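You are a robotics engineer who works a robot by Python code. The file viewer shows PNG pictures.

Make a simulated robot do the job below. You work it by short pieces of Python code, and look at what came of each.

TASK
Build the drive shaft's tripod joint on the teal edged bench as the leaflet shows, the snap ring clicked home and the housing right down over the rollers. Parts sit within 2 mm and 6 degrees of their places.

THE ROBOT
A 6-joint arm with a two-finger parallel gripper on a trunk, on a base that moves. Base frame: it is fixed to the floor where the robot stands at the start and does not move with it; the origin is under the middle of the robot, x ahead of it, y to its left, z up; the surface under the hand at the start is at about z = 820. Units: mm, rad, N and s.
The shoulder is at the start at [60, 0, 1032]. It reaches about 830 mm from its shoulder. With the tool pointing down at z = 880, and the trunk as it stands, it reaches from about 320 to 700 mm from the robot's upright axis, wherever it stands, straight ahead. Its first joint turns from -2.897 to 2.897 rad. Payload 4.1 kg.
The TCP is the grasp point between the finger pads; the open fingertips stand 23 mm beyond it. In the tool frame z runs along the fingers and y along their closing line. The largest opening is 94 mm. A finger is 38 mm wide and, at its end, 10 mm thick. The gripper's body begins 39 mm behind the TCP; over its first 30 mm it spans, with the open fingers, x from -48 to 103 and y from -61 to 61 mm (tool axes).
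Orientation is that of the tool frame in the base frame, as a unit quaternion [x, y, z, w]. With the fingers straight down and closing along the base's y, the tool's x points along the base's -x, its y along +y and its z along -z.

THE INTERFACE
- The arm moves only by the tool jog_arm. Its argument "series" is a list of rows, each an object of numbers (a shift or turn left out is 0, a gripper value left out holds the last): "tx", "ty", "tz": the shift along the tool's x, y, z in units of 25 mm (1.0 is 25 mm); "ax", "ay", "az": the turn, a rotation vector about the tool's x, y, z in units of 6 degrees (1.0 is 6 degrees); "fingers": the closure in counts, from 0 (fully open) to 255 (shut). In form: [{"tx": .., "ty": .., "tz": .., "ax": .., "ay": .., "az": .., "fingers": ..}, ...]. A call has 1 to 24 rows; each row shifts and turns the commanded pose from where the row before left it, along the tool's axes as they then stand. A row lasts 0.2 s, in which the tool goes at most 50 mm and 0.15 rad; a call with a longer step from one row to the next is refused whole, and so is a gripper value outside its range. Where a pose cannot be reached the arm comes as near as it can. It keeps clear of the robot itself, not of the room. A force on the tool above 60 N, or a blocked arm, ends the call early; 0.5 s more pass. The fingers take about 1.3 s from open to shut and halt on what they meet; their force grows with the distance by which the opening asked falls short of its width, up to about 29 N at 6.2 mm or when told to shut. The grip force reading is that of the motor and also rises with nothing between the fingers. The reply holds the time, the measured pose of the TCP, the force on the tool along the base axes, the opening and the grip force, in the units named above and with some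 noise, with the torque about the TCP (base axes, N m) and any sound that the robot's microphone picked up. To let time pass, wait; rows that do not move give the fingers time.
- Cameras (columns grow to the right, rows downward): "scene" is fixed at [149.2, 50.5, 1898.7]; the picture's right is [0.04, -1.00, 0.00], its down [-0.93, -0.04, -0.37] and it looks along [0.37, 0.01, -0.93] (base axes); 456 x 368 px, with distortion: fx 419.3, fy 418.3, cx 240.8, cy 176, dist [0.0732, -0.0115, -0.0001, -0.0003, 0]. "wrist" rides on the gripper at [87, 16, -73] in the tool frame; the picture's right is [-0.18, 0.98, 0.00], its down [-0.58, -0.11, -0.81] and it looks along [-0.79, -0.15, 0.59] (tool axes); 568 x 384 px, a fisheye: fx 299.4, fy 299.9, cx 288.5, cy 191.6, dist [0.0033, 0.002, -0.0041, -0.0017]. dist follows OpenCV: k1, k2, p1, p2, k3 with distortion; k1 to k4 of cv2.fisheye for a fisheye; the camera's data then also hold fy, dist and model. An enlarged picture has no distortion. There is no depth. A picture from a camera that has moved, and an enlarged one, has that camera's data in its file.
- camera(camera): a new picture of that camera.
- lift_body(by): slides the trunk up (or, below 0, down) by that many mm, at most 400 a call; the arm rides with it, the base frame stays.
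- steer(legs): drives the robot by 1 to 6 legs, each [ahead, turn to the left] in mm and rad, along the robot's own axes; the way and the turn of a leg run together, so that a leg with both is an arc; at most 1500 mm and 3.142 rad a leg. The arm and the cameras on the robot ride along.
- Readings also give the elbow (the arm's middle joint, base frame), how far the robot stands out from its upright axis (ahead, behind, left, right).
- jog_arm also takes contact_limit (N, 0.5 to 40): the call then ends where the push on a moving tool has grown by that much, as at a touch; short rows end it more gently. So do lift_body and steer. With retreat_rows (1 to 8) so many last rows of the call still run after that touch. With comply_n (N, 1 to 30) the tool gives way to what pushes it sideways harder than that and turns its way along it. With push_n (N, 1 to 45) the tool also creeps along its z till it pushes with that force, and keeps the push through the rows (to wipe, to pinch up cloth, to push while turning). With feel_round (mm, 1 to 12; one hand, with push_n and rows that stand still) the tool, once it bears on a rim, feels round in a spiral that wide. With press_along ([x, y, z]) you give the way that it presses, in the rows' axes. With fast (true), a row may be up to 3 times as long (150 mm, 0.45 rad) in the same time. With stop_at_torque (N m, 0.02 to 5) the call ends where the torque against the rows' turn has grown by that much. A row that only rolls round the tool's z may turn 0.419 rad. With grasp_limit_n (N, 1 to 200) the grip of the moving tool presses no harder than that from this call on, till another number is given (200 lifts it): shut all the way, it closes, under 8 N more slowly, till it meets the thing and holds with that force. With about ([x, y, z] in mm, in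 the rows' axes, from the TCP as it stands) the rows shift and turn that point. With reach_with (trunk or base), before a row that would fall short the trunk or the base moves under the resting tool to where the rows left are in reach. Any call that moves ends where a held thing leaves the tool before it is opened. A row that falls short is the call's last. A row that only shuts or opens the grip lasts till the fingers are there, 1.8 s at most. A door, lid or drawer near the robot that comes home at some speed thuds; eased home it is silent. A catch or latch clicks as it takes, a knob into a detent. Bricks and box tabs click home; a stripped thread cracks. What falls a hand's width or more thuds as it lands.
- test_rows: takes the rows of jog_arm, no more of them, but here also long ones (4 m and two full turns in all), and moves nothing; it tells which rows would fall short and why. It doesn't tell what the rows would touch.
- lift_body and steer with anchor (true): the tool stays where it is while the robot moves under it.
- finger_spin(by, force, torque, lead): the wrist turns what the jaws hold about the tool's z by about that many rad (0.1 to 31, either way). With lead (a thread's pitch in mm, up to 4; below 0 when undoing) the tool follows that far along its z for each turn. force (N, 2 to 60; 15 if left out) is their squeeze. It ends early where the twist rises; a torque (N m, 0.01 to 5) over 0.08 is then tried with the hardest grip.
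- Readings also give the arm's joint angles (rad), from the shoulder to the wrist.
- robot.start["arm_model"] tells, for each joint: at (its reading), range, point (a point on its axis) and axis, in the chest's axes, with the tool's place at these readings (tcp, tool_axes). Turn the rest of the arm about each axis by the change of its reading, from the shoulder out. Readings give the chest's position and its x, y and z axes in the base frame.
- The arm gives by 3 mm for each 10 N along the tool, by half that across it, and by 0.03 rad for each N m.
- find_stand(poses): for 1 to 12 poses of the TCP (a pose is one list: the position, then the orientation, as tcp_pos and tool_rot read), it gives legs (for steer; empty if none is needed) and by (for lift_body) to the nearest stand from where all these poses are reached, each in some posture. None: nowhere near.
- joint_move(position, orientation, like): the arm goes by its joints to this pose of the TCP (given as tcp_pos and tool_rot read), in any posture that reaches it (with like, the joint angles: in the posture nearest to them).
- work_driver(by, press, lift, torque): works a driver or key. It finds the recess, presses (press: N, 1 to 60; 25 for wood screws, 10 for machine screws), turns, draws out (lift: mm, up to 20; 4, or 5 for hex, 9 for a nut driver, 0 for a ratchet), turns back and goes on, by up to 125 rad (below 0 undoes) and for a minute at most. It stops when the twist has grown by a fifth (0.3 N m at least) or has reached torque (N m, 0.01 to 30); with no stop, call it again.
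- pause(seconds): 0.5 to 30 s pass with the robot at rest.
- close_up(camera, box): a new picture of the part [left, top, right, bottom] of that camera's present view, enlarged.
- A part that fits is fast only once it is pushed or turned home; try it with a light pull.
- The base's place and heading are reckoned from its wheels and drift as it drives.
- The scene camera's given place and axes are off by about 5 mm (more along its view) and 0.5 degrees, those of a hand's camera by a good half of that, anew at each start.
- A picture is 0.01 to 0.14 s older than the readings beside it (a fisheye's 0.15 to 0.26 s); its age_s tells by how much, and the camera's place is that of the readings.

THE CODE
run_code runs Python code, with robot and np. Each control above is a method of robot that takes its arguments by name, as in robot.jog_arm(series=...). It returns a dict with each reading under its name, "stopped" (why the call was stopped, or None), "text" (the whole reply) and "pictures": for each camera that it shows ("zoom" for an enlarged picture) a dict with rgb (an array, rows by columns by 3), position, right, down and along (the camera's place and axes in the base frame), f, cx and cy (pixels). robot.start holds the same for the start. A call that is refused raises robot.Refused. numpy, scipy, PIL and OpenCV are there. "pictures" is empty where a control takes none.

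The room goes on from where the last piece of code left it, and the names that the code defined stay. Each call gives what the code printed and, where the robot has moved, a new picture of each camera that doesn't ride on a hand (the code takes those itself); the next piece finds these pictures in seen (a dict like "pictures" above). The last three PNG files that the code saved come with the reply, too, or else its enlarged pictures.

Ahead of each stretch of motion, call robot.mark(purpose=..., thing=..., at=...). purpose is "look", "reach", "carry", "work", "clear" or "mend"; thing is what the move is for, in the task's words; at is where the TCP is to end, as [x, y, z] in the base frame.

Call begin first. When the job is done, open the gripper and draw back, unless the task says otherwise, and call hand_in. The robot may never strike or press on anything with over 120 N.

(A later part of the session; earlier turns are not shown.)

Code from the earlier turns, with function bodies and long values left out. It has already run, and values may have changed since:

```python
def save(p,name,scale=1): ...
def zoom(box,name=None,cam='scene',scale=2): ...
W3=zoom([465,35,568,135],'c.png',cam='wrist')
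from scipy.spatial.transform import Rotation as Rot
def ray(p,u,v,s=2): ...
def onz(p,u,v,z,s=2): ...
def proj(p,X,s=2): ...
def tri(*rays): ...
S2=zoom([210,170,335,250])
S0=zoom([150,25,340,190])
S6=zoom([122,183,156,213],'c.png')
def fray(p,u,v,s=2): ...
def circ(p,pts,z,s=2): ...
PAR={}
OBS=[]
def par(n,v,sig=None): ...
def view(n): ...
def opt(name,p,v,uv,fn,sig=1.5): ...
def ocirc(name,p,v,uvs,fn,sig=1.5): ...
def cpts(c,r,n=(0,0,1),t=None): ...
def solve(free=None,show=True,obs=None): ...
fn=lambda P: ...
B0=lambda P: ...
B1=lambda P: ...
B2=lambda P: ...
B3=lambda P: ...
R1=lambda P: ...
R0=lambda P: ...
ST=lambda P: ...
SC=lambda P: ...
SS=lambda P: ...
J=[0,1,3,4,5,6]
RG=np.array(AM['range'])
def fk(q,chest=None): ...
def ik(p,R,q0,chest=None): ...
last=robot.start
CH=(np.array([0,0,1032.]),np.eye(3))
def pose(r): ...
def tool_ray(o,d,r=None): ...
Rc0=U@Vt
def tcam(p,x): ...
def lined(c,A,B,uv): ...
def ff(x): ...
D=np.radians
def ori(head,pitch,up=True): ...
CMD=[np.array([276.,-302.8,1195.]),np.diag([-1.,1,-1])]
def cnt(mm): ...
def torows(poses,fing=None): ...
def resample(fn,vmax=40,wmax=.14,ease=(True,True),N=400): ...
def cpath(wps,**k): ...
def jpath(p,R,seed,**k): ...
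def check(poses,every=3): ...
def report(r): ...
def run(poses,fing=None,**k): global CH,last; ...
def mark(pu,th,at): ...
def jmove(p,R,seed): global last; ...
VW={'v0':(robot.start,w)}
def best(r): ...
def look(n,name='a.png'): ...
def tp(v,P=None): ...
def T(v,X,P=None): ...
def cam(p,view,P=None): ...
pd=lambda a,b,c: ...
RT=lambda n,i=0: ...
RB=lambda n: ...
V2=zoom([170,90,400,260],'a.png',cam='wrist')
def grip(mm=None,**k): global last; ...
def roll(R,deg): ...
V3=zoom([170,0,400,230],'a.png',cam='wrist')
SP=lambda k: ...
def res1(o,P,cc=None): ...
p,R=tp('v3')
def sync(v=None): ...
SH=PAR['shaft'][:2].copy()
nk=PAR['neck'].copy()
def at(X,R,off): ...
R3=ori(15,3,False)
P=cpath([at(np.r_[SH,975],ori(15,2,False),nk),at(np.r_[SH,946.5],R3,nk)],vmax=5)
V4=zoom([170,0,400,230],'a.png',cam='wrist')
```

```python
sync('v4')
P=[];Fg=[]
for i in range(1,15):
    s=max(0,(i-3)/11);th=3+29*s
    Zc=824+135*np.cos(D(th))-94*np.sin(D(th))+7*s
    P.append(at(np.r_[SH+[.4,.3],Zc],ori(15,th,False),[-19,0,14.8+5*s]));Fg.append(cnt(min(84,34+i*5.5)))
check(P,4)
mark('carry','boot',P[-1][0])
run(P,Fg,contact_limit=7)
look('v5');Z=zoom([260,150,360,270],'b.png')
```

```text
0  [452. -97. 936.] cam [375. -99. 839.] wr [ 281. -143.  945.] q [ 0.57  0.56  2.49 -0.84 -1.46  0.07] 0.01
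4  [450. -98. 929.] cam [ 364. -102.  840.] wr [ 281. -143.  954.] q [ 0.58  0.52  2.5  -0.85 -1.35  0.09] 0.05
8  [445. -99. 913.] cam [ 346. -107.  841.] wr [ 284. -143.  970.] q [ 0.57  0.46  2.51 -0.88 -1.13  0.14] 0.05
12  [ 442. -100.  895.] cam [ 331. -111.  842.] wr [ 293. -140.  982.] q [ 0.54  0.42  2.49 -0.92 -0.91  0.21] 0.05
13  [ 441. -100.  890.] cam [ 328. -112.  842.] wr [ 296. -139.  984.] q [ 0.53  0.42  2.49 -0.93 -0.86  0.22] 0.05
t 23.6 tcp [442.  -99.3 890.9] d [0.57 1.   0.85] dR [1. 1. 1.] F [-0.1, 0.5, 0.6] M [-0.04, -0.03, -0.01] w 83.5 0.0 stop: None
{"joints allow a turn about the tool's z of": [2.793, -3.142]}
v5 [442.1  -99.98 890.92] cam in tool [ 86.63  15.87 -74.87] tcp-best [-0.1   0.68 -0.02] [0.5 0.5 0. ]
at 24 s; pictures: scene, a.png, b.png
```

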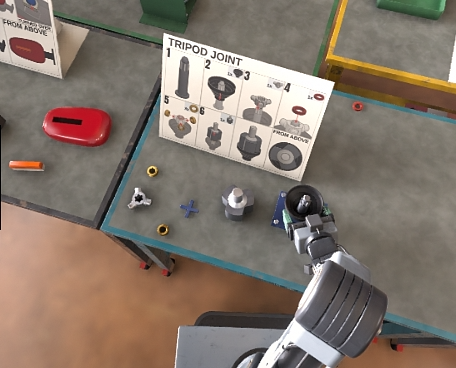

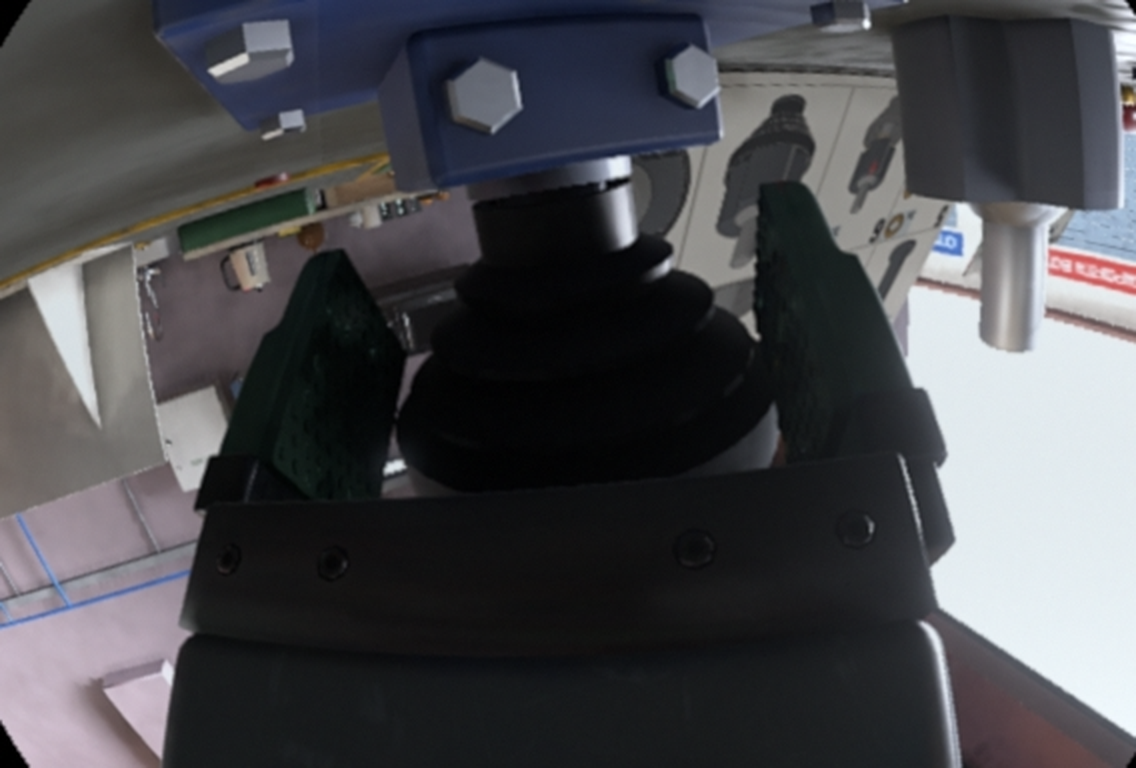

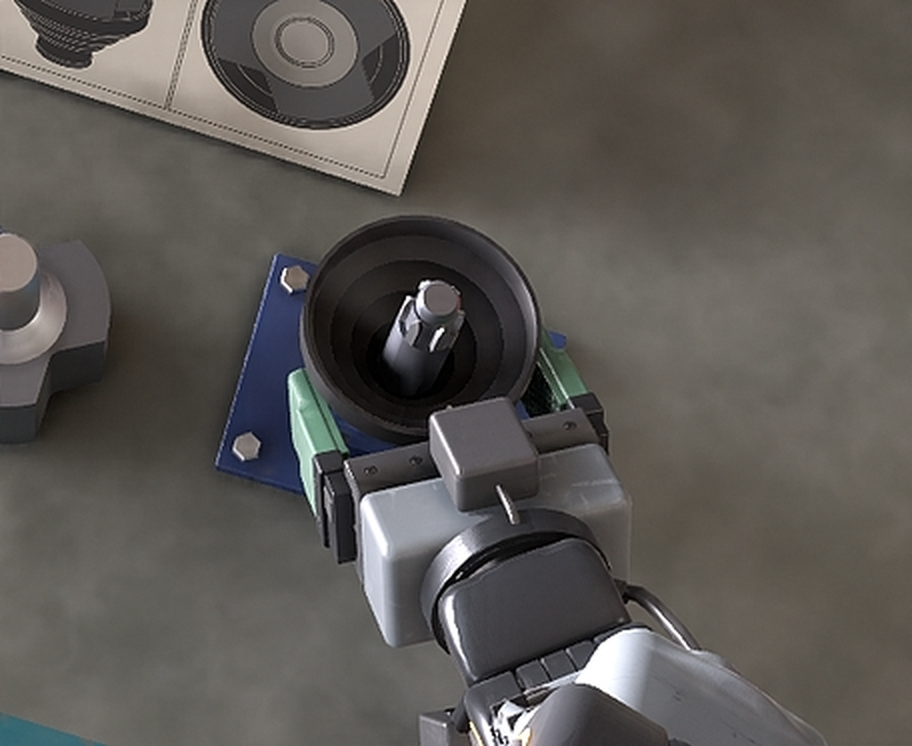

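```python
V5a=zoom([70,0,200,90],'a.png',cam='wrist');V5b=zoom([190,0,380,150],'b.png',cam='wrist');V5c=zoom([395,0,568,185],'c.png',cam='wrist')
```

```text
at 24 s; pictures: a.png, b.png, c.png
```

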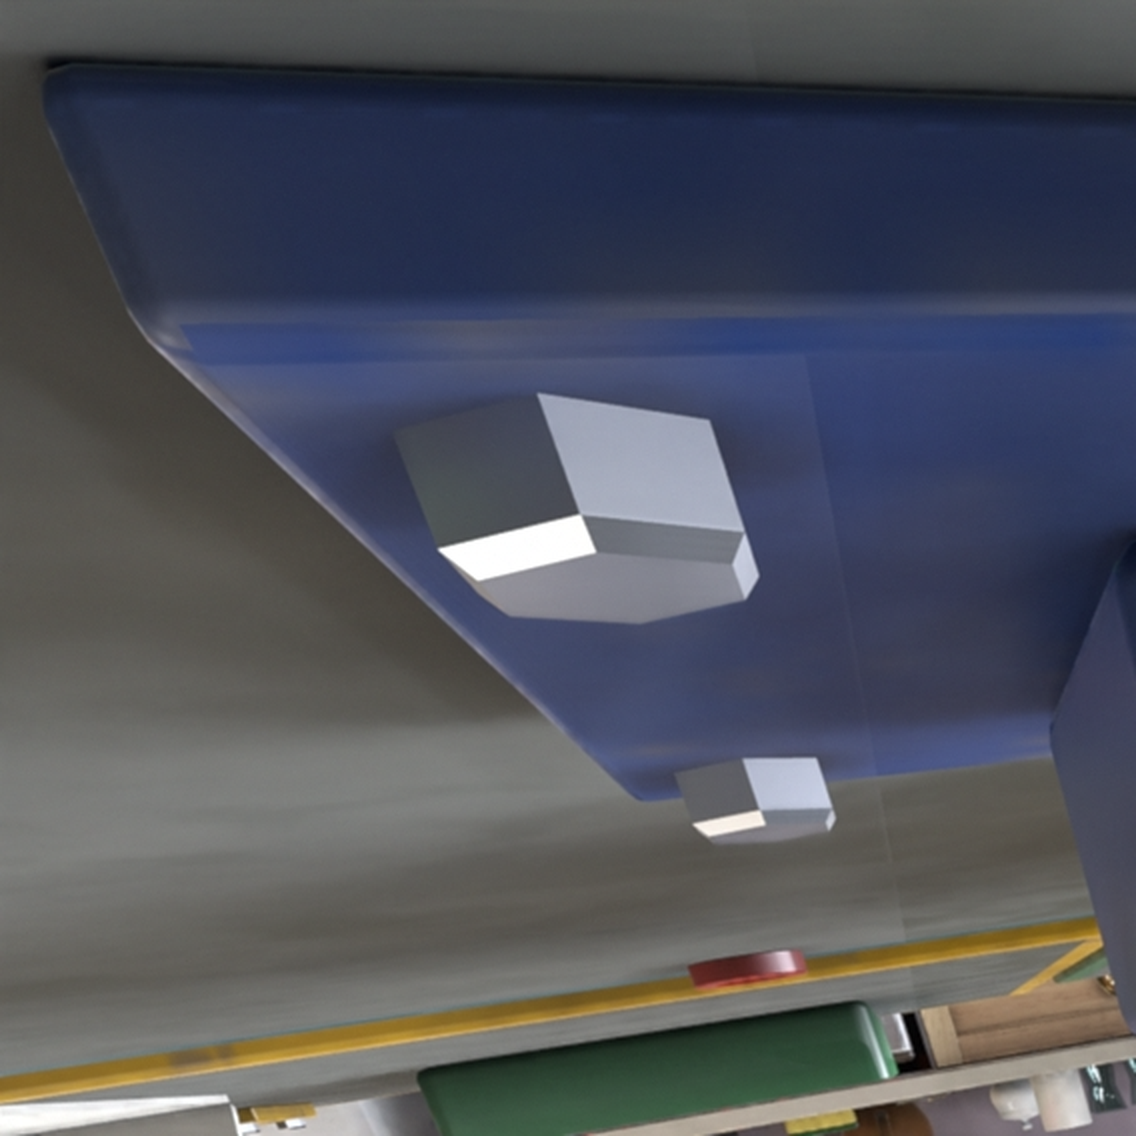

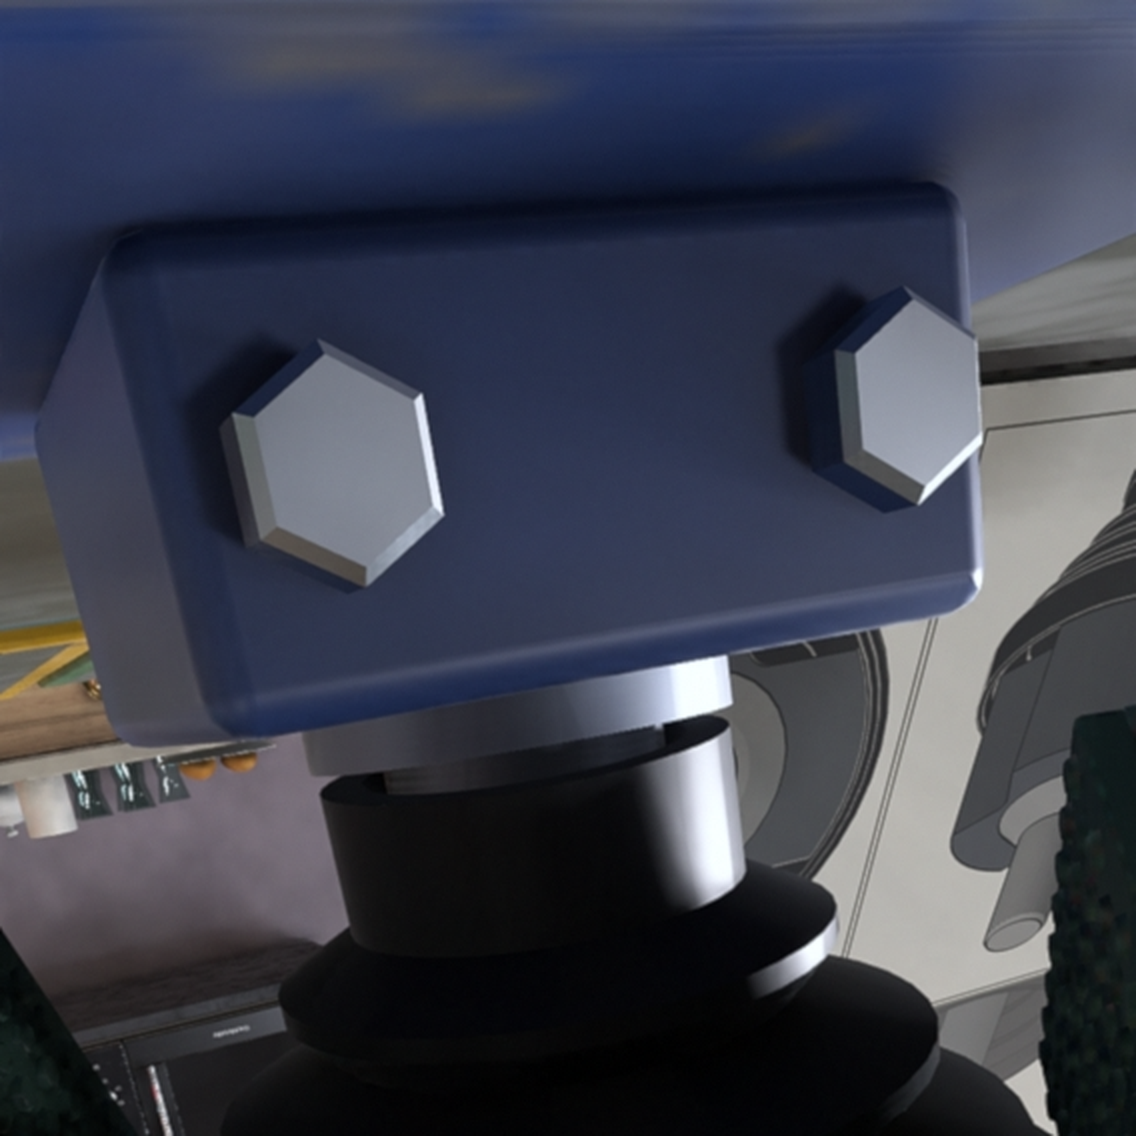

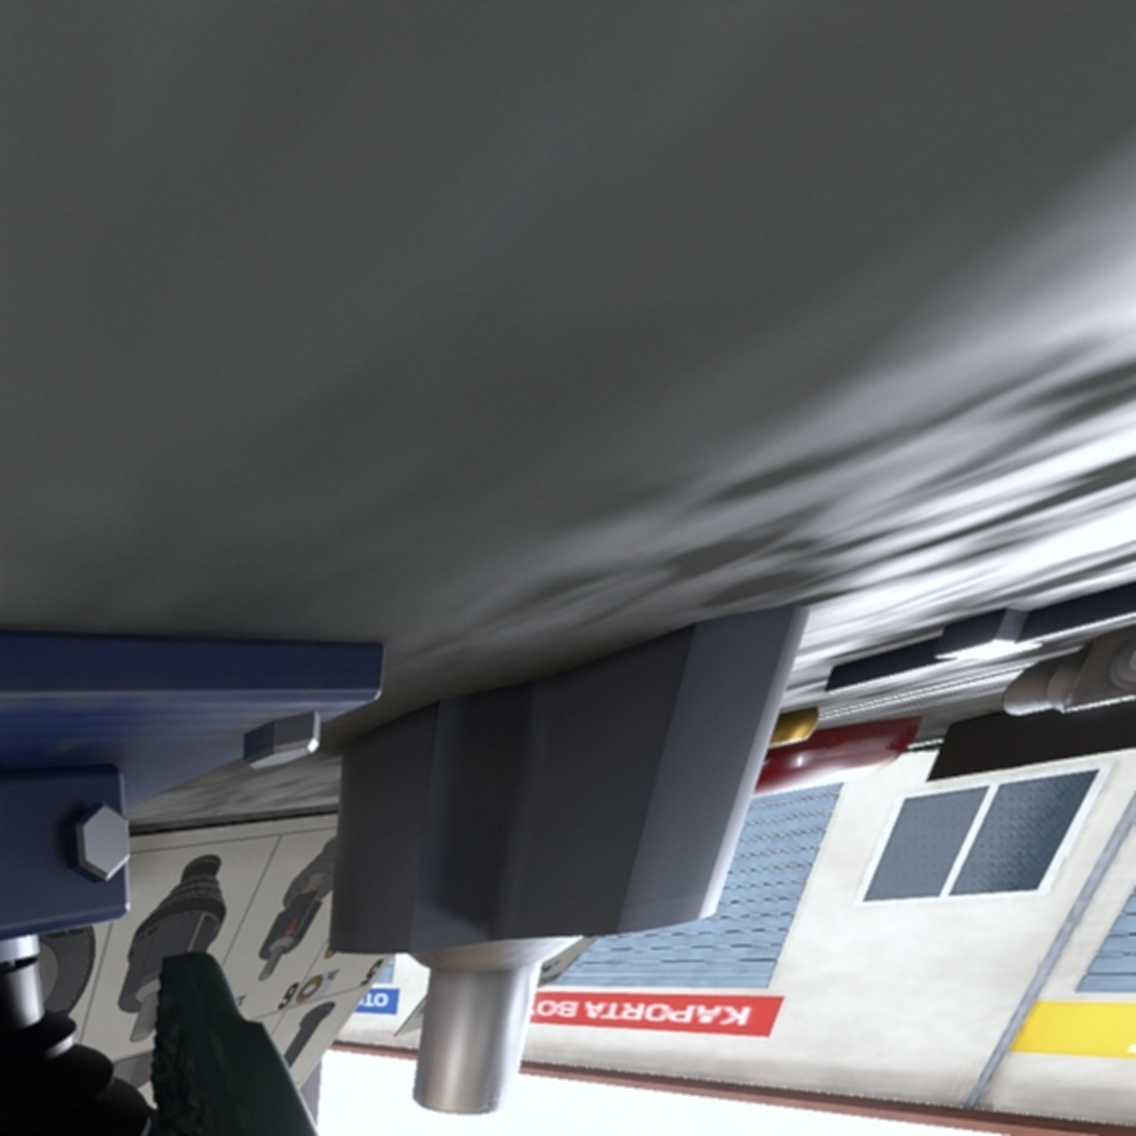

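```python
bolt=lambda n:(lambda P:np.r_[P[n],P['T']+P['bz']])
opt('b_nr',V5a,'v5',(618,590),bolt('b_nr'),3);opt('b_fr',V5a,'v5',(768,833),bolt('b_fr'),2);opt('b_nl',V5c,'v5',(287,757),bolt('b_nl'),2)
opt('ring',V5a,'v5',(749,977),lambda P:R1(P)[0],2);opt('hous',V5c,'v5',(457,1105),lambda P:P['hous'],3)
opt('SC',V5b,'v5',(527,741),lambda P:SC(P)[0],4)
ocirc('SS',V4,'v4',[(662,780),(620,846),(520,874),(450,853)],SS,2)
az=lambda a:np.array([np.cos(D(a)),np.sin(D(a)),0])
par('houd',[45,31,43,60])
HC=lambda k,sg,top=1:(lambda P:np.r_[P['hous'][:2],P['T']+top*P['houd'][3]]+P['houd'][2]*az(P['houd'][0]+120*k+sg*P['houd'][1]))
for (k,sg),a,b,c,d in [((0,-1),(179,186),(327,817),None,None),((0,1),(87,268),(487,721),None,None),((1,-1),(109,374),(530,614),(713,916),(809,607)),((1,1),(236,407),(396,604),(617,935),(695,624)),((2,-1),(321,320),(252,702),(410,952),(440,701)),((2,1),(285,217),(223,809),None,None)]:
    opt('hc',S2,'scene',a,HC(k,sg),2);opt('hc',W3,'v0',b,HC(k,sg),2)
    if c: opt('hc',V5c,'v5',c,HC(k,sg),2);opt('hb',V5c,'v5',d,HC(k,sg,0),2)
par('spi',[492,333,17.7]);par('spih',[22],[.7])
ocirc('spi',S6,'scene',[(285,392),(450,224),(614,370),(445,537)],lambda P:(np.r_[P['spi'][:2],P['T']+P['spih']],P['spi'][2]),2)
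solve()
c=cam(S6,'scene');zt=PAR['T'][0]+22
print([round(float(np.degrees(np.arctan2(*(onz(c,u,v,zt)[:2]-PAR['spi'][:2])[::-1]))%60),1) for u,v in [(434,275),(538,307),(552,411),(464,484),(361,449),(346,347)]])
```

```text
scene [ 1.38  4.78 -2.02 -1.28 -1.46 -0.49] +- [1.33 1.57 1.69 1.38 1.21 1.32]
wrist [ 87.14  20.13 -69.92  -3.53   2.73  -1.4 ] +- [0.38 0.21 0.52 1.2  1.18 1.21]
v0 [ 0.06  0.06 -0.08 -0.17  1.58  1.35] +- [0.44 0.41 0.45 1.13 1.42 1.27]
T [818.95] +- [0.51]
boot [ 695.56 -266.25] +- [0.65 0.37]
bootd [46.92 13.58 17.41 59.9  48.11] +- [0.12 0.28 0.08 0.28 0.29]
ring [ 806.02 -267.75] +- [0.86 0.44]
ringd [14.58  4.75] +- [0.11 0.26]
shaft [466.81 -93.19 962.34] +- [0.49 0.33 0.49]
shaftd [  6.51  17.94  40.71  11.75 113.86] +- [0.11 0.09 0.39 0.11 0.45]
bz [13.69] +- [0.39]
b_nr [ 415.04 -135.14] +- [0.56 0.37]
b_nl [442.54 -30.53] +- [0.62 0.49]
b_fr [ 490.08 -155.25] +- [0.61 0.36]
b_fl [518.09 -50.56] +- [0.81 0.67]
hous [485.15  71.68 932.91] +- [0.63 0.54 0.71]
cross [472.14 200.92] +- [0.83 0.92]
ch [6.71] +- [0.89]
lbl [686.51 307.56] +- [1.55 1.33]
v1 [ 0.34 -0.94 -0.76 -1.17 -0.6  -1.99] +- [0.37 0.4  0.48 1.44 1.29 1.52]
pad [ 18.4   47.77  23.16 -28.35] +- [0.19 0.21 0.47 0.5 ]
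rC [ 832.46 -127.12] +- [1.03 0.59]
rA [575.24 309.9 ] +- [0.98 1.01]
rB [411.46 263.92] +- [0.91 1.  ]
rold [13.42 11.93  9.65  8.2 ] +- [   0.13    0.31    0.14 1000.  ]
v2 [-0.28  0.83  0.33  0.63 -0.41  0.73] +- [0.41 0.4  0.44 1.52 1.35 1.43]
v3 [-0.72  0.78  0.26  0.44  0.03 -0.34] +- [0.58 0.32 0.4  1.47 1.5  1.47]
spl [ 14.79  10.26 135.99] +- [0.84 0.17 0.52]
neck [-10.51   0.5   15.01] +- [0.64 0.24 0.73]
ltr [ 705.52 -142.15 1086.21] +- [1.2  0.85 1.01]
v4 [-0.15 -0.08  0.22 -0.03  0.01 -0.  ] +- [0.42 0.32 0.43 1.5  1.5  1.5 ]
v5 [ 0.86 -0.63 -0.07  1.47 -3.74 -0.51] +- [0.44 0.34 0.37 1.44 1.87 1.3 ]
houd [46.13 32.35 42.29 57.91] +- [0.26 0.24 0.2  0.39]
spi [490.83 333.94  17.63] +- [0.91 1.02 0.12]
spih [22.] +- [0.7]
bad [('B0', 'scene', 3.4), ('B1', 'scene', 2.3), ('padS', 'scene', 2.5), ('B2', 'v1', 2.2), ('spl', 'scene', 2.5), ('hc', 'v5', 3.3), ('hb', 'v5', 10.2), ('hb', 'v5', 2.7), ('hc', 'scene', 6.6)]
[15.2, 15.3, 14.7, 14.7, 14.0, 14.4]
at 24 s; pictures: none, as the robot has not moved
```

```python
OBS[:]=[o for o in OBS if abs(res1(o,PAR)).max()<5]
solve(show=['T','shaft','hous','houd','spi','wrist'])
SH=PAR['shaft'][:2].copy()
def iks(p,R,chest=None):
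    out=[]
    cp,cR=chest or CH;wc=cR.T@(p-177*R[:,2]-cp)-[60,0,0];j1=-np.arctan2(wc[1],wc[0])
    for s5 in (-2,0,2):
      for s6 in (-1,1):
        q,e=ik(p,R,[j1,.5,0,1.7,s5,s6,0],chest);q=(q+np.pi)%(2*np.pi)-np.pi
        if e<.01 and q[3]>0 and not any(abs(q-o).max()<.01 for o in out):out.append(q)
    return [(q[J].round(2).tolist(),all(RG[j,0]+.02<q[j]<RG[j,1]-.02 for j in J)) for q in out]
def chest(dz,fw=80): return (np.r_[fw*az(-15)[:2],1032+dz],Rot.from_euler('z',-15,degrees=True).as_matrix())
ro=[-15.4,0,19.4]
for dz in (0,-90):
    print('dz',dz)
    for a in (15,135,255,75,195,315):
        print(a,iks(*at(np.r_[SH,944]+50*az(a),ori(a+180,55,False),ro),chest(dz)))
    print('C',iks(*at(np.r_[PAR['rC'],825],ori(42,35),ro),chest(dz)))
    print('ring',iks(*at(np.r_[PAR['ring'],821],ori(-19,62,False),[15,0,22]),chest(dz)))
    print('ring on',iks(*at(np.r_[SH,957],ori(-19,62,False),[15,0,22]),chest(dz)))
    print('vert',iks(np.r_[SH,980],ori(-15,90,False),chest(dz)),iks(np.r_[SH,1090],ori(-15,90,False),chest(dz)))
```

```text
wrist [ 87.18  20.09 -70.04  -3.23   3.15  -1.71] +- [0.38 0.2  0.51 1.17 1.14 1.18]
T [819.07] +- [0.5]
shaft [466.87 -93.21 962.35] +- [0.49 0.33 0.49]
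hous [485.26  71.78 932.79] +- [0.61 0.54 0.7 ]
houd [45.53 32.49 42.18 57.56] +- [0.26 0.22 0.2  0.36]
spi [491.07 333.83  17.63] +- [0.9  1.01 0.12]
bad [('B0', 'scene', 3.4), ('B1', 'scene', 2.3), ('padS', 'scene', 2.3), ('B2', 'v1', 2.2), ('spl', 'scene', 2.5), ('hc', 'v5', 3.5)]
dz 0
15 [([-0.24, 0.61, 1.6, 2.98, -1.53, -0.23], False), ([-0.24, 0.61, 1.6, -0.16, 1.53, 2.91], True)]
135 [([-0.57, -0.15, 2.66, 2.06, -0.62, -1.14], False), ([-0.57, -0.15, 2.66, -1.08, 0.62, 2.0], False)]
255 [([0.41, 0.26, 2.16, -2.5, -1.09, 0.76], True), ([0.41, 0.26, 2.16, 0.64, 1.09, -2.39], True)]
75 [([-0.55, 0.33, 2.05, 2.58, -1.17, -0.69], True), ([-0.55, 0.33, 2.05, -0.56, 1.17, 2.45], True)]
195 [([0.3, -0.24, 2.74, -1.97, -0.48, 1.29], False), ([0.3, -0.24, 2.74, 1.17, 0.48, -1.85], False)]
315 [([0.12, 0.58, 1.65, -2.91, -1.49, 0.32], False), ([0.12, 0.58, 1.65, 0.23, 1.49, -2.82], True)]
C [([0.06, 1.26, 0.86, -1.95, -0.87, -1.81], True), ([0.06, 1.26, 0.86, 1.2, 0.87, 1.33], True)]
ring [([0.07, 1.22, 0.76, -3.14, -0.67, 3.14], False), ([0.07, 1.22, 0.75, 0.0, 0.67, -0.0], True)]
ring on [([-0.14, -0.15, 2.48, -0.3, 0.34, 0.47], True), ([-0.14, -0.15, 2.48, 2.84, -0.34, -2.67], False)]
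vert [([-0.09, 0.05, 2.2, 0.0, 0.89, 0.09], True)] [([-0.09, -0.09, 2.01, -3.14, -1.23, -3.05], False), ([-0.09, -0.09, 2.01, 0.0, 1.23, 0.09], True)]
dz -90
15 [([-0.24, 0.49, 1.5, 2.98, -1.74, -0.26], False), ([-0.24, 0.49, 1.5, -0.16, 1.74, 2.88], True)]
135 [([-0.57, -0.39, 2.53, 2.4, -0.85, -1.59], True), ([-0.57, -0.39, 2.52, -0.74, 0.85, 1.56], True)]
255 [([0.41, 0.09, 2.06, -2.56, -1.31, 0.92], True), ([0.41, 0.09, 2.06, 0.58, 1.31, -2.22], True)]
75 [([-0.55, 0.17, 1.96, 2.62, -1.39, -0.83], True), ([-0.55, 0.17, 1.96, -0.52, 1.39, 2.32], True)]
195 [([0.3, -0.5, 2.6, -2.45, -0.73, 1.87], False), ([0.3, -0.5, 2.6, 0.69, 0.73, -1.27], False)]
315 [([0.12, 0.46, 1.55, -2.91, -1.7, 0.37], False), ([0.12, 0.46, 1.55, 0.23, 1.7, -2.77], True)]
C [([0.06, 1.09, 0.91, -2.03, -0.92, -1.67], True), ([0.06, 1.09, 0.91, 1.11, 0.92, 1.47], True)]
ring [([0.07, 1.1, 0.73, 0.0, 0.83, -0.0], True)]
ring on [([-0.14, -0.32, 2.33, -0.16, 0.66, 0.32], True), ([-0.14, -0.32, 2.33, 2.98, -0.66, -2.83], False)]
vert [([-0.09, -0.08, 2.05, -3.14, -1.17, -3.05], False), ([-0.09, -0.08, 2.05, 0.0, 1.17, 0.09], True)] [([-0.09, -0.12, 1.77, -3.14, -1.5, -3.05], False), ([-0.09, -0.12, 1.77, 0.0, 1.5, 0.09], True)]
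at 24 s; pictures: none, as the robot has not moved
```

```python
c=cam(S6,'scene');zt=PAR['T'][0]+11;e1,e2=az(14.7),az(104.7)
for u,v in [(352,152),(511,127),(349,250),(540,215)]:
    q=onz(c,u,v,zt)-np.r_[PAR['spi'][:2],zt];print(q@e1,q@e2)
sync()
WC=[0,0,-177.]
Rsp=ori(44.7,90,False);psp=np.r_[PAR['spi'][:2],PAR['T'][0]+26]+6.5*Rsp[:,1]
P1=cpath([at([281,-143,1003],ori(15,36,False),WC)],vmax=9)
P1=[tuple(CMD)]*2+P1;check(P1,1)
mark('clear','boot',P1[-1][0])
run(P1,0,contact_limit=6)
sync()
P=cpath([at([283,-141,1095],ori(15,50,False),WC),at([335,20,1175],ori(27,70,False),WC),(psp+[-12,-25,105],ori(42,87,False)),(psp+[0,0,42],Rsp)],vmax=45);check(P,2)
Z=zoom([260,150,360,270],'b.png');look('v6')
```

```text
32.58964165055564 8.965666903442182
31.712352314134368 -8.353114317554658
21.376658858866662 10.708424128322205
20.88460429406311 -10.096934278310666
0  [ 442. -100.  891.] cam [ 329. -112.  843.] wr [ 297. -139.  985.] q [ 0.53  0.41  2.48 -0.93 -0.85  0.23] 0.0
1  [ 442. -100.  891.] cam [ 329. -112.  843.] wr [ 297. -139.  985.] q [ 0.53  0.41  2.48 -0.93 -0.85  0.23] 0.0
2  [ 438. -101.  892.] cam [ 324. -113.  846.] wr [ 294. -140.  988.] q [ 0.54  0.4   2.49 -0.95 -0.84  0.24] 0.02
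3  [ 430. -103.  895.] cam [ 316. -115.  851.] wr [ 289. -141.  994.] q [ 0.55  0.37  2.51 -0.98 -0.81  0.26] 0.03
4  [ 422. -105.  898.] cam [ 307. -118.  857.] wr [ 283. -142. 1001.] q [ 0.57  0.34  2.53 -1.02 -0.78  0.29] 0.04
5  [ 419. -106.  899.] cam [ 303. -118.  859.] wr [ 281. -143. 1003.] q [ 0.57  0.33  2.53 -1.04 -0.77  0.3 ] 0.02
t 26.0 tcp [ 418.4 -105.4  898.4] d [-0.92  0.54 -0.56] dR [-1. -4. -2.] F [0.4, 0.6, -0.1] M [0.01, 0.03, -0.02] w 94.0 0.1 stop: None
{"joints allow a turn about the tool's z of": [2.618, -3.316]}
0  [ 410. -109.  916.] cam [ 291. -122.  885.] wr [ 278. -144. 1030.] q [ 0.58  0.22  2.54 -1.18 -0.67  0.46] 0.17
1  [ 395. -112.  951.] cam [ 273. -125.  936.] wr [ 280. -142. 1083.] q [ 0.57  0.03  2.53 -1.64 -0.52  0.96] 0.5
2  [391. -97. 977.] cam [ 269. -114.  978.] wr [ 295. -126. 1122.] q [ 0.49 -0.08  2.48 -2.15 -0.5   1.53] 0.57
3  [390. -55. 993.] cam [ 270.  -79. 1006.] wr [ 309.  -84. 1148.] q [ 0.33 -0.15  2.46 -2.49 -0.52  1.95] 0.42
4  [ 389.  -12. 1003.] cam [ 272.  -42. 1024.] wr [ 321.  -41. 1163.] q [ 0.15 -0.19  2.43 -2.71 -0.56  2.26] 0.31
5 BAD [ 389.   32. 1008.] cam [ 275.   -3. 1037.] wr [ 331.    4. 1173.] q [-0.02 -0.18  2.39 -2.87 -0.61  2.51] 0.24
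6 BAD [ 391.   77. 1008.] cam [ 280.   37. 1044.] wr [ 344.   51. 1177.] q [-0.18 -0.13  2.33 -2.98 -0.65  2.7 ] 0.19
7 BAD [ 400.  121. 1005.] cam [ 292.   77. 1047.] wr [ 361.   97. 1176.] q [-0.31 -0.04  2.25 -3.04 -0.69  2.84] 0.14
8 BAD [412. 163. 999.] cam [ 308.  116. 1046.] wr [ 381.  142. 1172.] q [-0.42  0.07  2.13 -3.09 -0.73  2.94] 0.11
9 BAD [427. 204. 992.] cam [ 327.  155. 1043.] wr [ 402.  186. 1166.] q [-0.5   0.19  2.   -3.11 -0.78  3.  ] 0.13
10 BAD [444. 245. 981.] cam [ 347.  193. 1037.] wr [ 425.  230. 1157.] q [-0.56  0.32  1.85 -3.12 -0.84  3.04] 0.15
11 BAD [461. 283. 967.] cam [ 368.  229. 1028.] wr [ 448.  273. 1144.] q [-0.61  0.46  1.68 -3.13 -0.91  3.05] 0.17
12 BAD [477. 318. 945.] cam [ 388.  262. 1010.] wr [ 471.  313. 1122.] q [-0.65  0.62  1.5  -3.14 -0.98  3.05] 0.18
13 BAD [484. 334. 904.] cam [399. 277. 973.] wr [ 483.  333. 1081.] q [-0.67  0.74  1.42 -3.14 -0.97  3.04] 0.13
14 BAD [486. 338. 887.] cam [403. 281. 957.] wr [ 486.  338. 1064.] q [-0.67  0.79  1.39 -3.14 -0.96  3.03] 0.05
v6 [ 418.31 -106.06  898.05] cam in tool [ 86.55  16.19 -73.77] tcp-best [0.09 0.66 0.35] [-0.7 -1.3 -1.2]
at 26 s; pictures: scene, b.png, a.png
```

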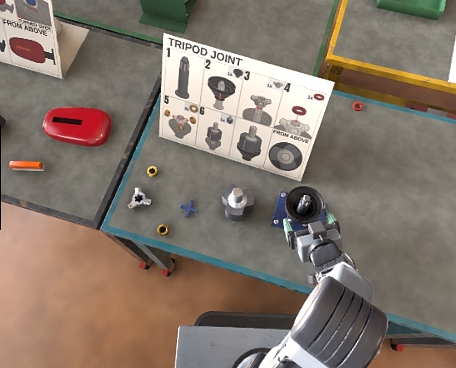

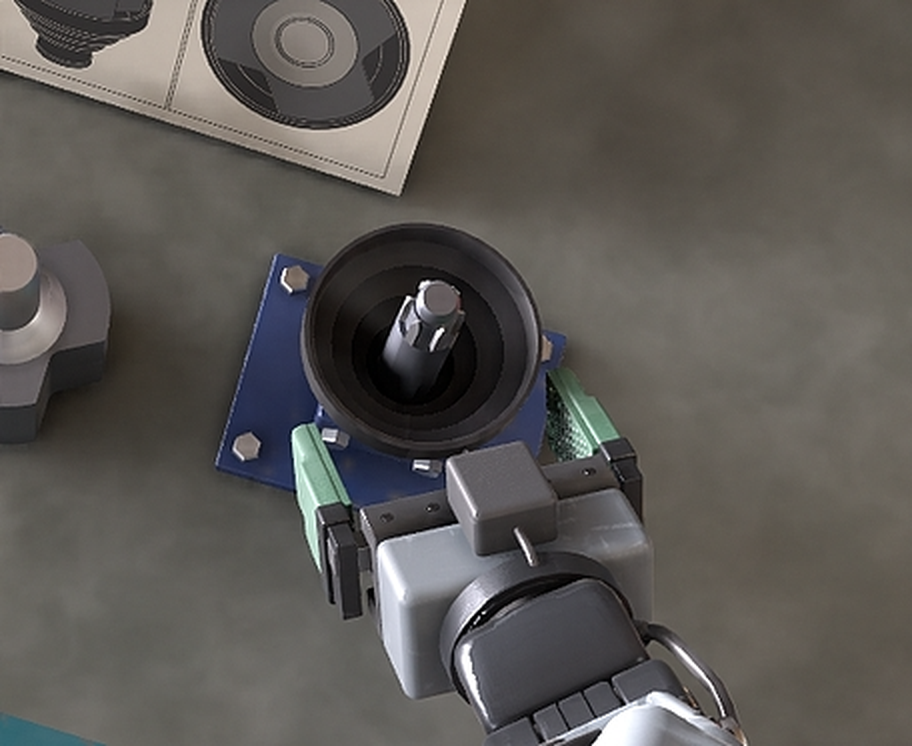

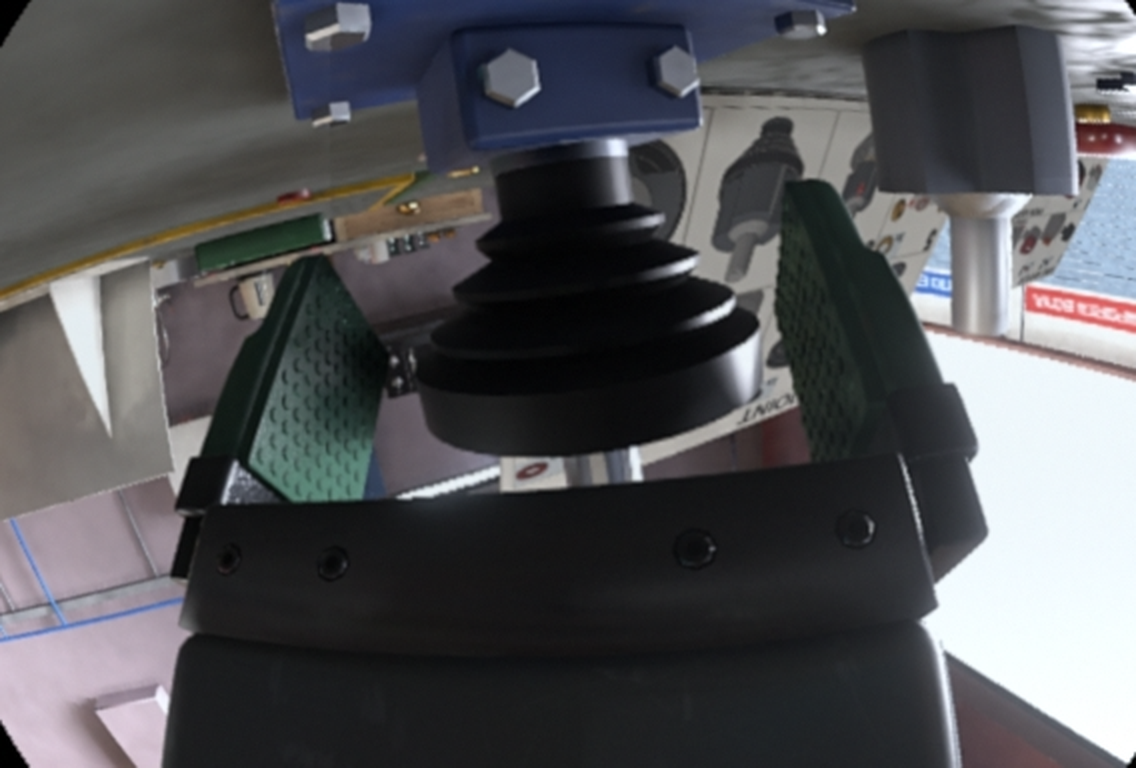

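```python
def boxpts(x,y,z,st=6):
    g=[np.linspace(a,b,max(2,int((b-a)/st)+1)) for a,b in (x,y,z)];G=np.stack(np.meshgrid(*g,indexing='ij'),-1)
    m=np.ones(G.shape[:3],bool);m[1:-1,1:-1,1:-1]=False;return G[m]
def hand(wd):
    h=wd/2;f=np.r_[boxpts((-19,19),(h,h+10),(0,23),3),boxpts((-19,19),(h,h+14),(-60,0),4)]
    camb=boxpts((-13,13),(-13,13),(-27,0))@Rc0.T+[87,17,-72]
    return {'fing':np.r_[f,f*[1,-1,1]],'body':np.r_[boxpts((-24,24),(-50,50),(-100,-39)),boxpts((-48,-24),(-16,16),(-75,-39)),boxpts((-33,33),(-33,33),(-190,-100),10)],'cam':np.r_[camb,np.linspace([30,8,-105],[95,17,-90],10)]}
def cyl(c,r,z0,z1):
    def f(X):
        a=np.linalg.norm(X[:,:2]-c,axis=1)-r;b=np.maximum(z0-X[:,2],X[:,2]-z1)
        return np.hypot(np.maximum(a,0),np.maximum(b,0))+np.minimum(np.maximum(a,b),0)
    return f
lb=onz(cam(S0,'scene'),711,706,819);le=az(73.6);lu=PAR['ltr']-lb;LH=np.linalg.norm(lu);lu/=LH;le-=lu*(le@lu);le/=np.linalg.norm(le);ln=np.cross(le,lu)
def leaf(X):
    d=X-lb;a=d@le;b=d@lu
    return np.sqrt((a-a.clip(0,430))**2+(b-b.clip(0,LH))**2+(d@ln)**2)
OB={'table':lambda X:X[:,2]-819.1,'boot':cyl(SH,47,895,920),'shaft':cyl(SH,12,860,962.5),'hous':cyl(PAR['hous'][:2],43,819,877),'stem':cyl(PAR['hous'][:2],13,819,933),'leaf':leaf}
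def clear(poses,wd=94,chest=None,q=None,lim=25):
    H=hand(wd);out={};q=np.array(last['joint angles']) if q is None else q
    for i,(a,B) in enumerate(poses):
        q,_=ik(a,B,q,chest);pts=fk(q,chest)[2]
        parts={k:(a+v@B.T,0) for k,v in H.items()};parts['fore']=(np.linspace(pts[4],pts[5],12),55);parts['elbow']=(np.linspace(pts[3],pts[4],4),70)
        for k,(X,r) in parts.items():
            for n,f in OB.items():
                d=f(X).min()-r
                if d<out.get((k,n),(lim,))[0]:out[k,n]=(round(float(d),1),i)
    print('clear',out)
sync()
pr=at([292,-120,1105],ori(-5,45,False),WC)
P=cpath([at([281,-143,1050],ori(13,40,False),WC),pr],vmax=35);check(P,1);clear(P)
qa=ik(*pr,last['joint angles'])[0];qb=ik(psp+[0,0,50],Rsp,[-.67,.8,0,1.4,0,1,0])[0]
PJ=[fk(qa+(qb-qa)*s)[:2] for s in np.linspace(0,1,25)];clear(PJ);print(np.array([a for a,_ in PJ[::3]]).round(0))
```

```text
0  [ 416. -108.  914.] cam [ 299. -120.  877.] wr [ 280. -143. 1021.] q [ 0.58  0.25  2.54 -1.11 -0.71  0.4 ] 0.1
1  [ 413. -115.  945.] cam [ 294. -121.  915.] wr [ 282. -142. 1061.] q [ 0.57  0.11  2.53 -1.28 -0.58  0.66] 0.26
2  [ 414. -123.  968.] cam [ 293. -115.  944.] wr [ 286. -134. 1090.] q [ 0.54  0.01  2.52 -1.38 -0.45  0.9 ] 0.24
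3  [ 416. -129.  978.] cam [ 296. -106.  956.] wr [ 290. -124. 1103.] q [ 0.49 -0.04  2.51 -1.36 -0.33  1.02] 0.12
4  [ 417. -131.  980.] cam [ 298. -102.  959.] wr [ 292. -120. 1105.] q [ 0.48 -0.04  2.51 -1.32 -0.28  1.03] 0.05
clear {('fing', 'boot'): (4.0, 0), ('fing', 'shaft'): (14.2, 4)}
clear {('fing', 'shaft'): (0.2, 2), ('fing', 'boot'): (24.8, 5)}
[[ 417. -131.  980.]
 [ 467. -120.  983.]
 [ 511.  -92.  981.]
 [ 546.  -48.  974.]
 [ 569.   12.  961.]
 [ 577.   85.  946.]
 [ 566.  166.  928.]
 [ 536.  253.  910.]
 [ 486.  338.  895.]]
at 26 s; pictures: none, as the robot has not moved
```

```python
pr=at([318,5,1135],ori(12,48,False),WC)
P=cpath([at([281,-143,1050],ori(14,37,False),WC),at([298,-110,1112],ori(12,39,False),WC),pr],vmax=35);check(P,1);clear(P)
qa=ik(*pr,[0,-.1,0,2.5,-1,-.2,1])[0];qb=ik(psp+[0,0,50],Rsp,[-.67,.8,0,1.4,0,1,0])[0]
PJ=[fk(qa+(qb-qa)*s)[:2] for s in np.linspace(0,1,25)];clear(PJ,lim=50);print(qa,np.array([a for a,_ in PJ[::3]]).round(0))
```

```text
0  [ 418. -108.  914.] cam [ 302. -120.  875.] wr [ 280. -144. 1019.] q [ 0.58  0.26  2.54 -1.09 -0.74  0.38] 0.08
1  [ 418. -109.  947.] cam [ 301. -119.  909.] wr [ 281. -143. 1053.] q [ 0.57  0.13  2.54 -1.22 -0.67  0.57] 0.19
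2  [ 425. -101.  977.] cam [ 307. -109.  941.] wr [ 288. -132. 1086.] q [ 0.52  0.02  2.52 -1.33 -0.59  0.77] 0.2
3  [ 433.  -81. 1001.] cam [314. -88. 967.] wr [ 298. -109. 1112.] q [ 0.43 -0.06  2.5  -1.42 -0.49  0.97] 0.19
4  [ 433.  -49. 1002.] cam [313. -55. 974.] wr [ 304.  -75. 1120.] q [ 0.3  -0.11  2.52 -1.45 -0.37  1.09] 0.13
5  [ 434.  -16. 1003.] cam [313. -23. 980.] wr [ 309.  -42. 1127.] q [ 0.17 -0.13  2.52 -1.55 -0.26  1.28] 0.2
6  [ 434.   17. 1003.] cam [312.   9. 986.] wr [ 315.   -8. 1133.] q [ 0.03 -0.14  2.5  -1.83 -0.17  1.66] 0.38
7  [ 434.   30. 1003.] cam [312.  22. 989.] wr [ 318.    5. 1135.] q [-0.02 -0.14  2.49 -2.05 -0.14  1.91] 0.25
clear {('fing', 'boot'): (2.7, 0), ('fing', 'shaft'): (12.7, 4)}
clear {}
[-0.02 -0.14  0.    2.49 -2.05 -0.14  1.91] [[ 434.   30. 1003.]
 [ 485.   43. 1018.]
 [ 525.   61. 1023.]
 [ 553.   85. 1017.]
 [ 568.  117. 1001.]
 [ 569.  159.  976.]
 [ 555.  211.  948.]
 [ 527.  272.  919.]
 [ 486.  338.  895.]]
at 26 s; pictures: none, as the robot has not moved
```

```python
pr=at([318,5,1128],ori(2,40,False),WC)
P=cpath([at([279,-143,1050],ori(14.5,38,False),WC),at([298,-110,1114],ori(3,38,False),WC),pr],vmax=35);check(P,1);clear(P)
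qa=ik(*pr,[0,-.1,0,2.5,0,-.2,0])[0]
PJ=[fk(qa+(qb-qa)*s)[:2] for s in np.linspace(0,1,25)];clear(PJ,lim=50);print(qa,np.array([a for a,_ in PJ[::3]]).round(0))
```

```text
0  [ 415. -107.  914.] cam [ 299. -120.  876.] wr [ 279. -144. 1021.] q [ 0.58  0.25  2.54 -1.11 -0.73  0.39] 0.1
1  [ 414. -108.  947.] cam [ 297. -119.  912.] wr [ 279. -142. 1056.] q [ 0.57  0.12  2.54 -1.25 -0.65  0.59] 0.2
2  [ 424. -107.  979.] cam [ 305. -107.  943.] wr [ 286. -128. 1088.] q [ 0.52  0.    2.53 -1.26 -0.54  0.76] 0.17
3  [ 439. -101. 1006.] cam [322. -88. 971.] wr [ 300. -107. 1115.] q [ 0.42 -0.07  2.5  -1.23 -0.39  0.9 ] 0.15
4  [ 448.  -69. 1012.] cam [330. -56. 977.] wr [ 309.  -75. 1122.] q [ 0.29 -0.1   2.5  -1.11 -0.29  0.89] 0.13
5  [ 451.  -37. 1013.] cam [333. -23. 980.] wr [ 314.  -41. 1125.] q [ 0.16 -0.11  2.5  -0.89 -0.2   0.76] 0.22
6  [ 453.   -4. 1014.] cam [335.  10. 982.] wr [ 317.   -8. 1127.] q [ 0.03 -0.12  2.5  -0.42 -0.13  0.38] 0.47
7  [ 454.   10. 1014.] cam [335.  24. 983.] wr [ 318.    5. 1128.] q [-0.02 -0.12  2.5  -0.11 -0.11  0.1 ] 0.31
clear {('fing', 'boot'): (5.3, 0), ('fing', 'shaft'): (21.7, 5)}
clear {('fing', 'shaft'): (41.2, 0), ('fing', 'stem'): (33.7, 9)}
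[-0.02 -0.12  0.    2.5  -0.11 -0.11  0.1 ] [[ 454.   10. 1014.]
 [ 479.   42. 1005.]
 [ 500.   79.  994.]
 [ 515.  119.  981.]
 [ 524.  162.  967.]
 [ 525.  207.  950.]
 [ 519.  252.  933.]
 [ 506.  296.  914.]
 [ 486.  338.  895.]]
at 26 s; pictures: none, as the robot has not moved
```

```python
q3=ik(*P[3],[.42,-.07,0,2.5,-1.23,-.39,.9])[0];qe=np.array([-.02,-.12,0,2.49,-.8,-.16,.72])
P2=P[:4]+[fk(q3+(qe-q3)*s)[:2] for s in (.26,.54,.82,1)];check(P2,1);clear(P2)
PJ=[fk(qe+(qb-qe)*s)[:2] for s in np.linspace(0,1,25)];clear(PJ,lim=50,q=qe)
mark('reach','spider',psp+[0,0,50])
run(P2,[0,0,0,0]+[cnt(76)]*4)
print(last['joint angles'])
if not last['stopped']:
    jmove(psp+[0,0,50],Rsp,qb)
look('v7');V7=zoom([150,0,420,170],'b.png',cam='wrist')
```

```text
0  [ 415. -107.  914.] cam [ 299. -120.  876.] wr [ 279. -144. 1021.] q [ 0.58  0.25  2.54 -1.11 -0.73  0.39] 0.1
1  [ 414. -108.  947.] cam [ 297. -119.  912.] wr [ 279. -142. 1056.] q [ 0.57  0.12  2.54 -1.25 -0.65  0.59] 0.2
2  [ 424. -107.  979.] cam [ 305. -107.  943.] wr [ 286. -128. 1088.] q [ 0.52  0.    2.53 -1.26 -0.54  0.76] 0.17
3  [ 439. -101. 1006.] cam [322. -88. 971.] wr [ 300. -107. 1115.] q [ 0.42 -0.07  2.5  -1.23 -0.39  0.9 ] 0.15
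4  [ 450.  -69. 1011.] cam [332. -60. 975.] wr [ 310.  -79. 1119.] q [ 0.31 -0.08  2.49 -1.12 -0.33  0.86] 0.11
5  [ 456.  -34. 1015.] cam [338. -28. 979.] wr [ 317.  -47. 1123.] q [ 0.18 -0.1   2.49 -1.   -0.26  0.8 ] 0.12
6  [ 457.    4. 1018.] cam [339.   6. 983.] wr [ 320.  -15. 1127.] q [ 0.06 -0.11  2.49 -0.88 -0.2   0.75] 0.12
7  [ 455.   28. 1019.] cam [336.  28. 985.] wr [ 319.    5. 1130.] q [-0.02 -0.12  2.49 -0.8  -0.16  0.72] 0.08
clear {('fing', 'boot'): (5.3, 0), ('fing', 'shaft'): (23.0, 4)}
clear {('fing', 'stem'): (46.2, 5)}
t 28.1 tcp [ 454.6   27.9 1018.2] d [-0.35 -0.16 -0.37] dR [-1.  2.  0.] F [0.5, 1.1, 0.1] M [0.02, -0.02, 0.05] w 76.0 0.0 stop: None
{"joints allow a turn about the tool's z of": [2.269, -3.84]}
[-0.019, -0.122, 0.0, 2.489, -0.822, -0.157, 0.74]
t 30.6 tcp [485.9 338.9 895.2] d [-0.59  0.45  0.13] dR [ 1.  3. -2.] F [-0.3, 0.5, 0.7] M [0.02, -0.01, 0.01] w 76.0 0.0 stop: None
[-0.67  0.78  0.    1.38  0.    0.98 -0.11] [-0.672, 0.778, 0.0, 1.384, 0.002, 0.983, -0.108]
v7 [485.97 338.39 894.27] cam in tool [ 88.25  14.81 -74.65] tcp-best [-0.07  0.51  0.93] [ 1.6 -0.8 -0.9]
at 31 s; pictures: scene, a.png, b.png
```

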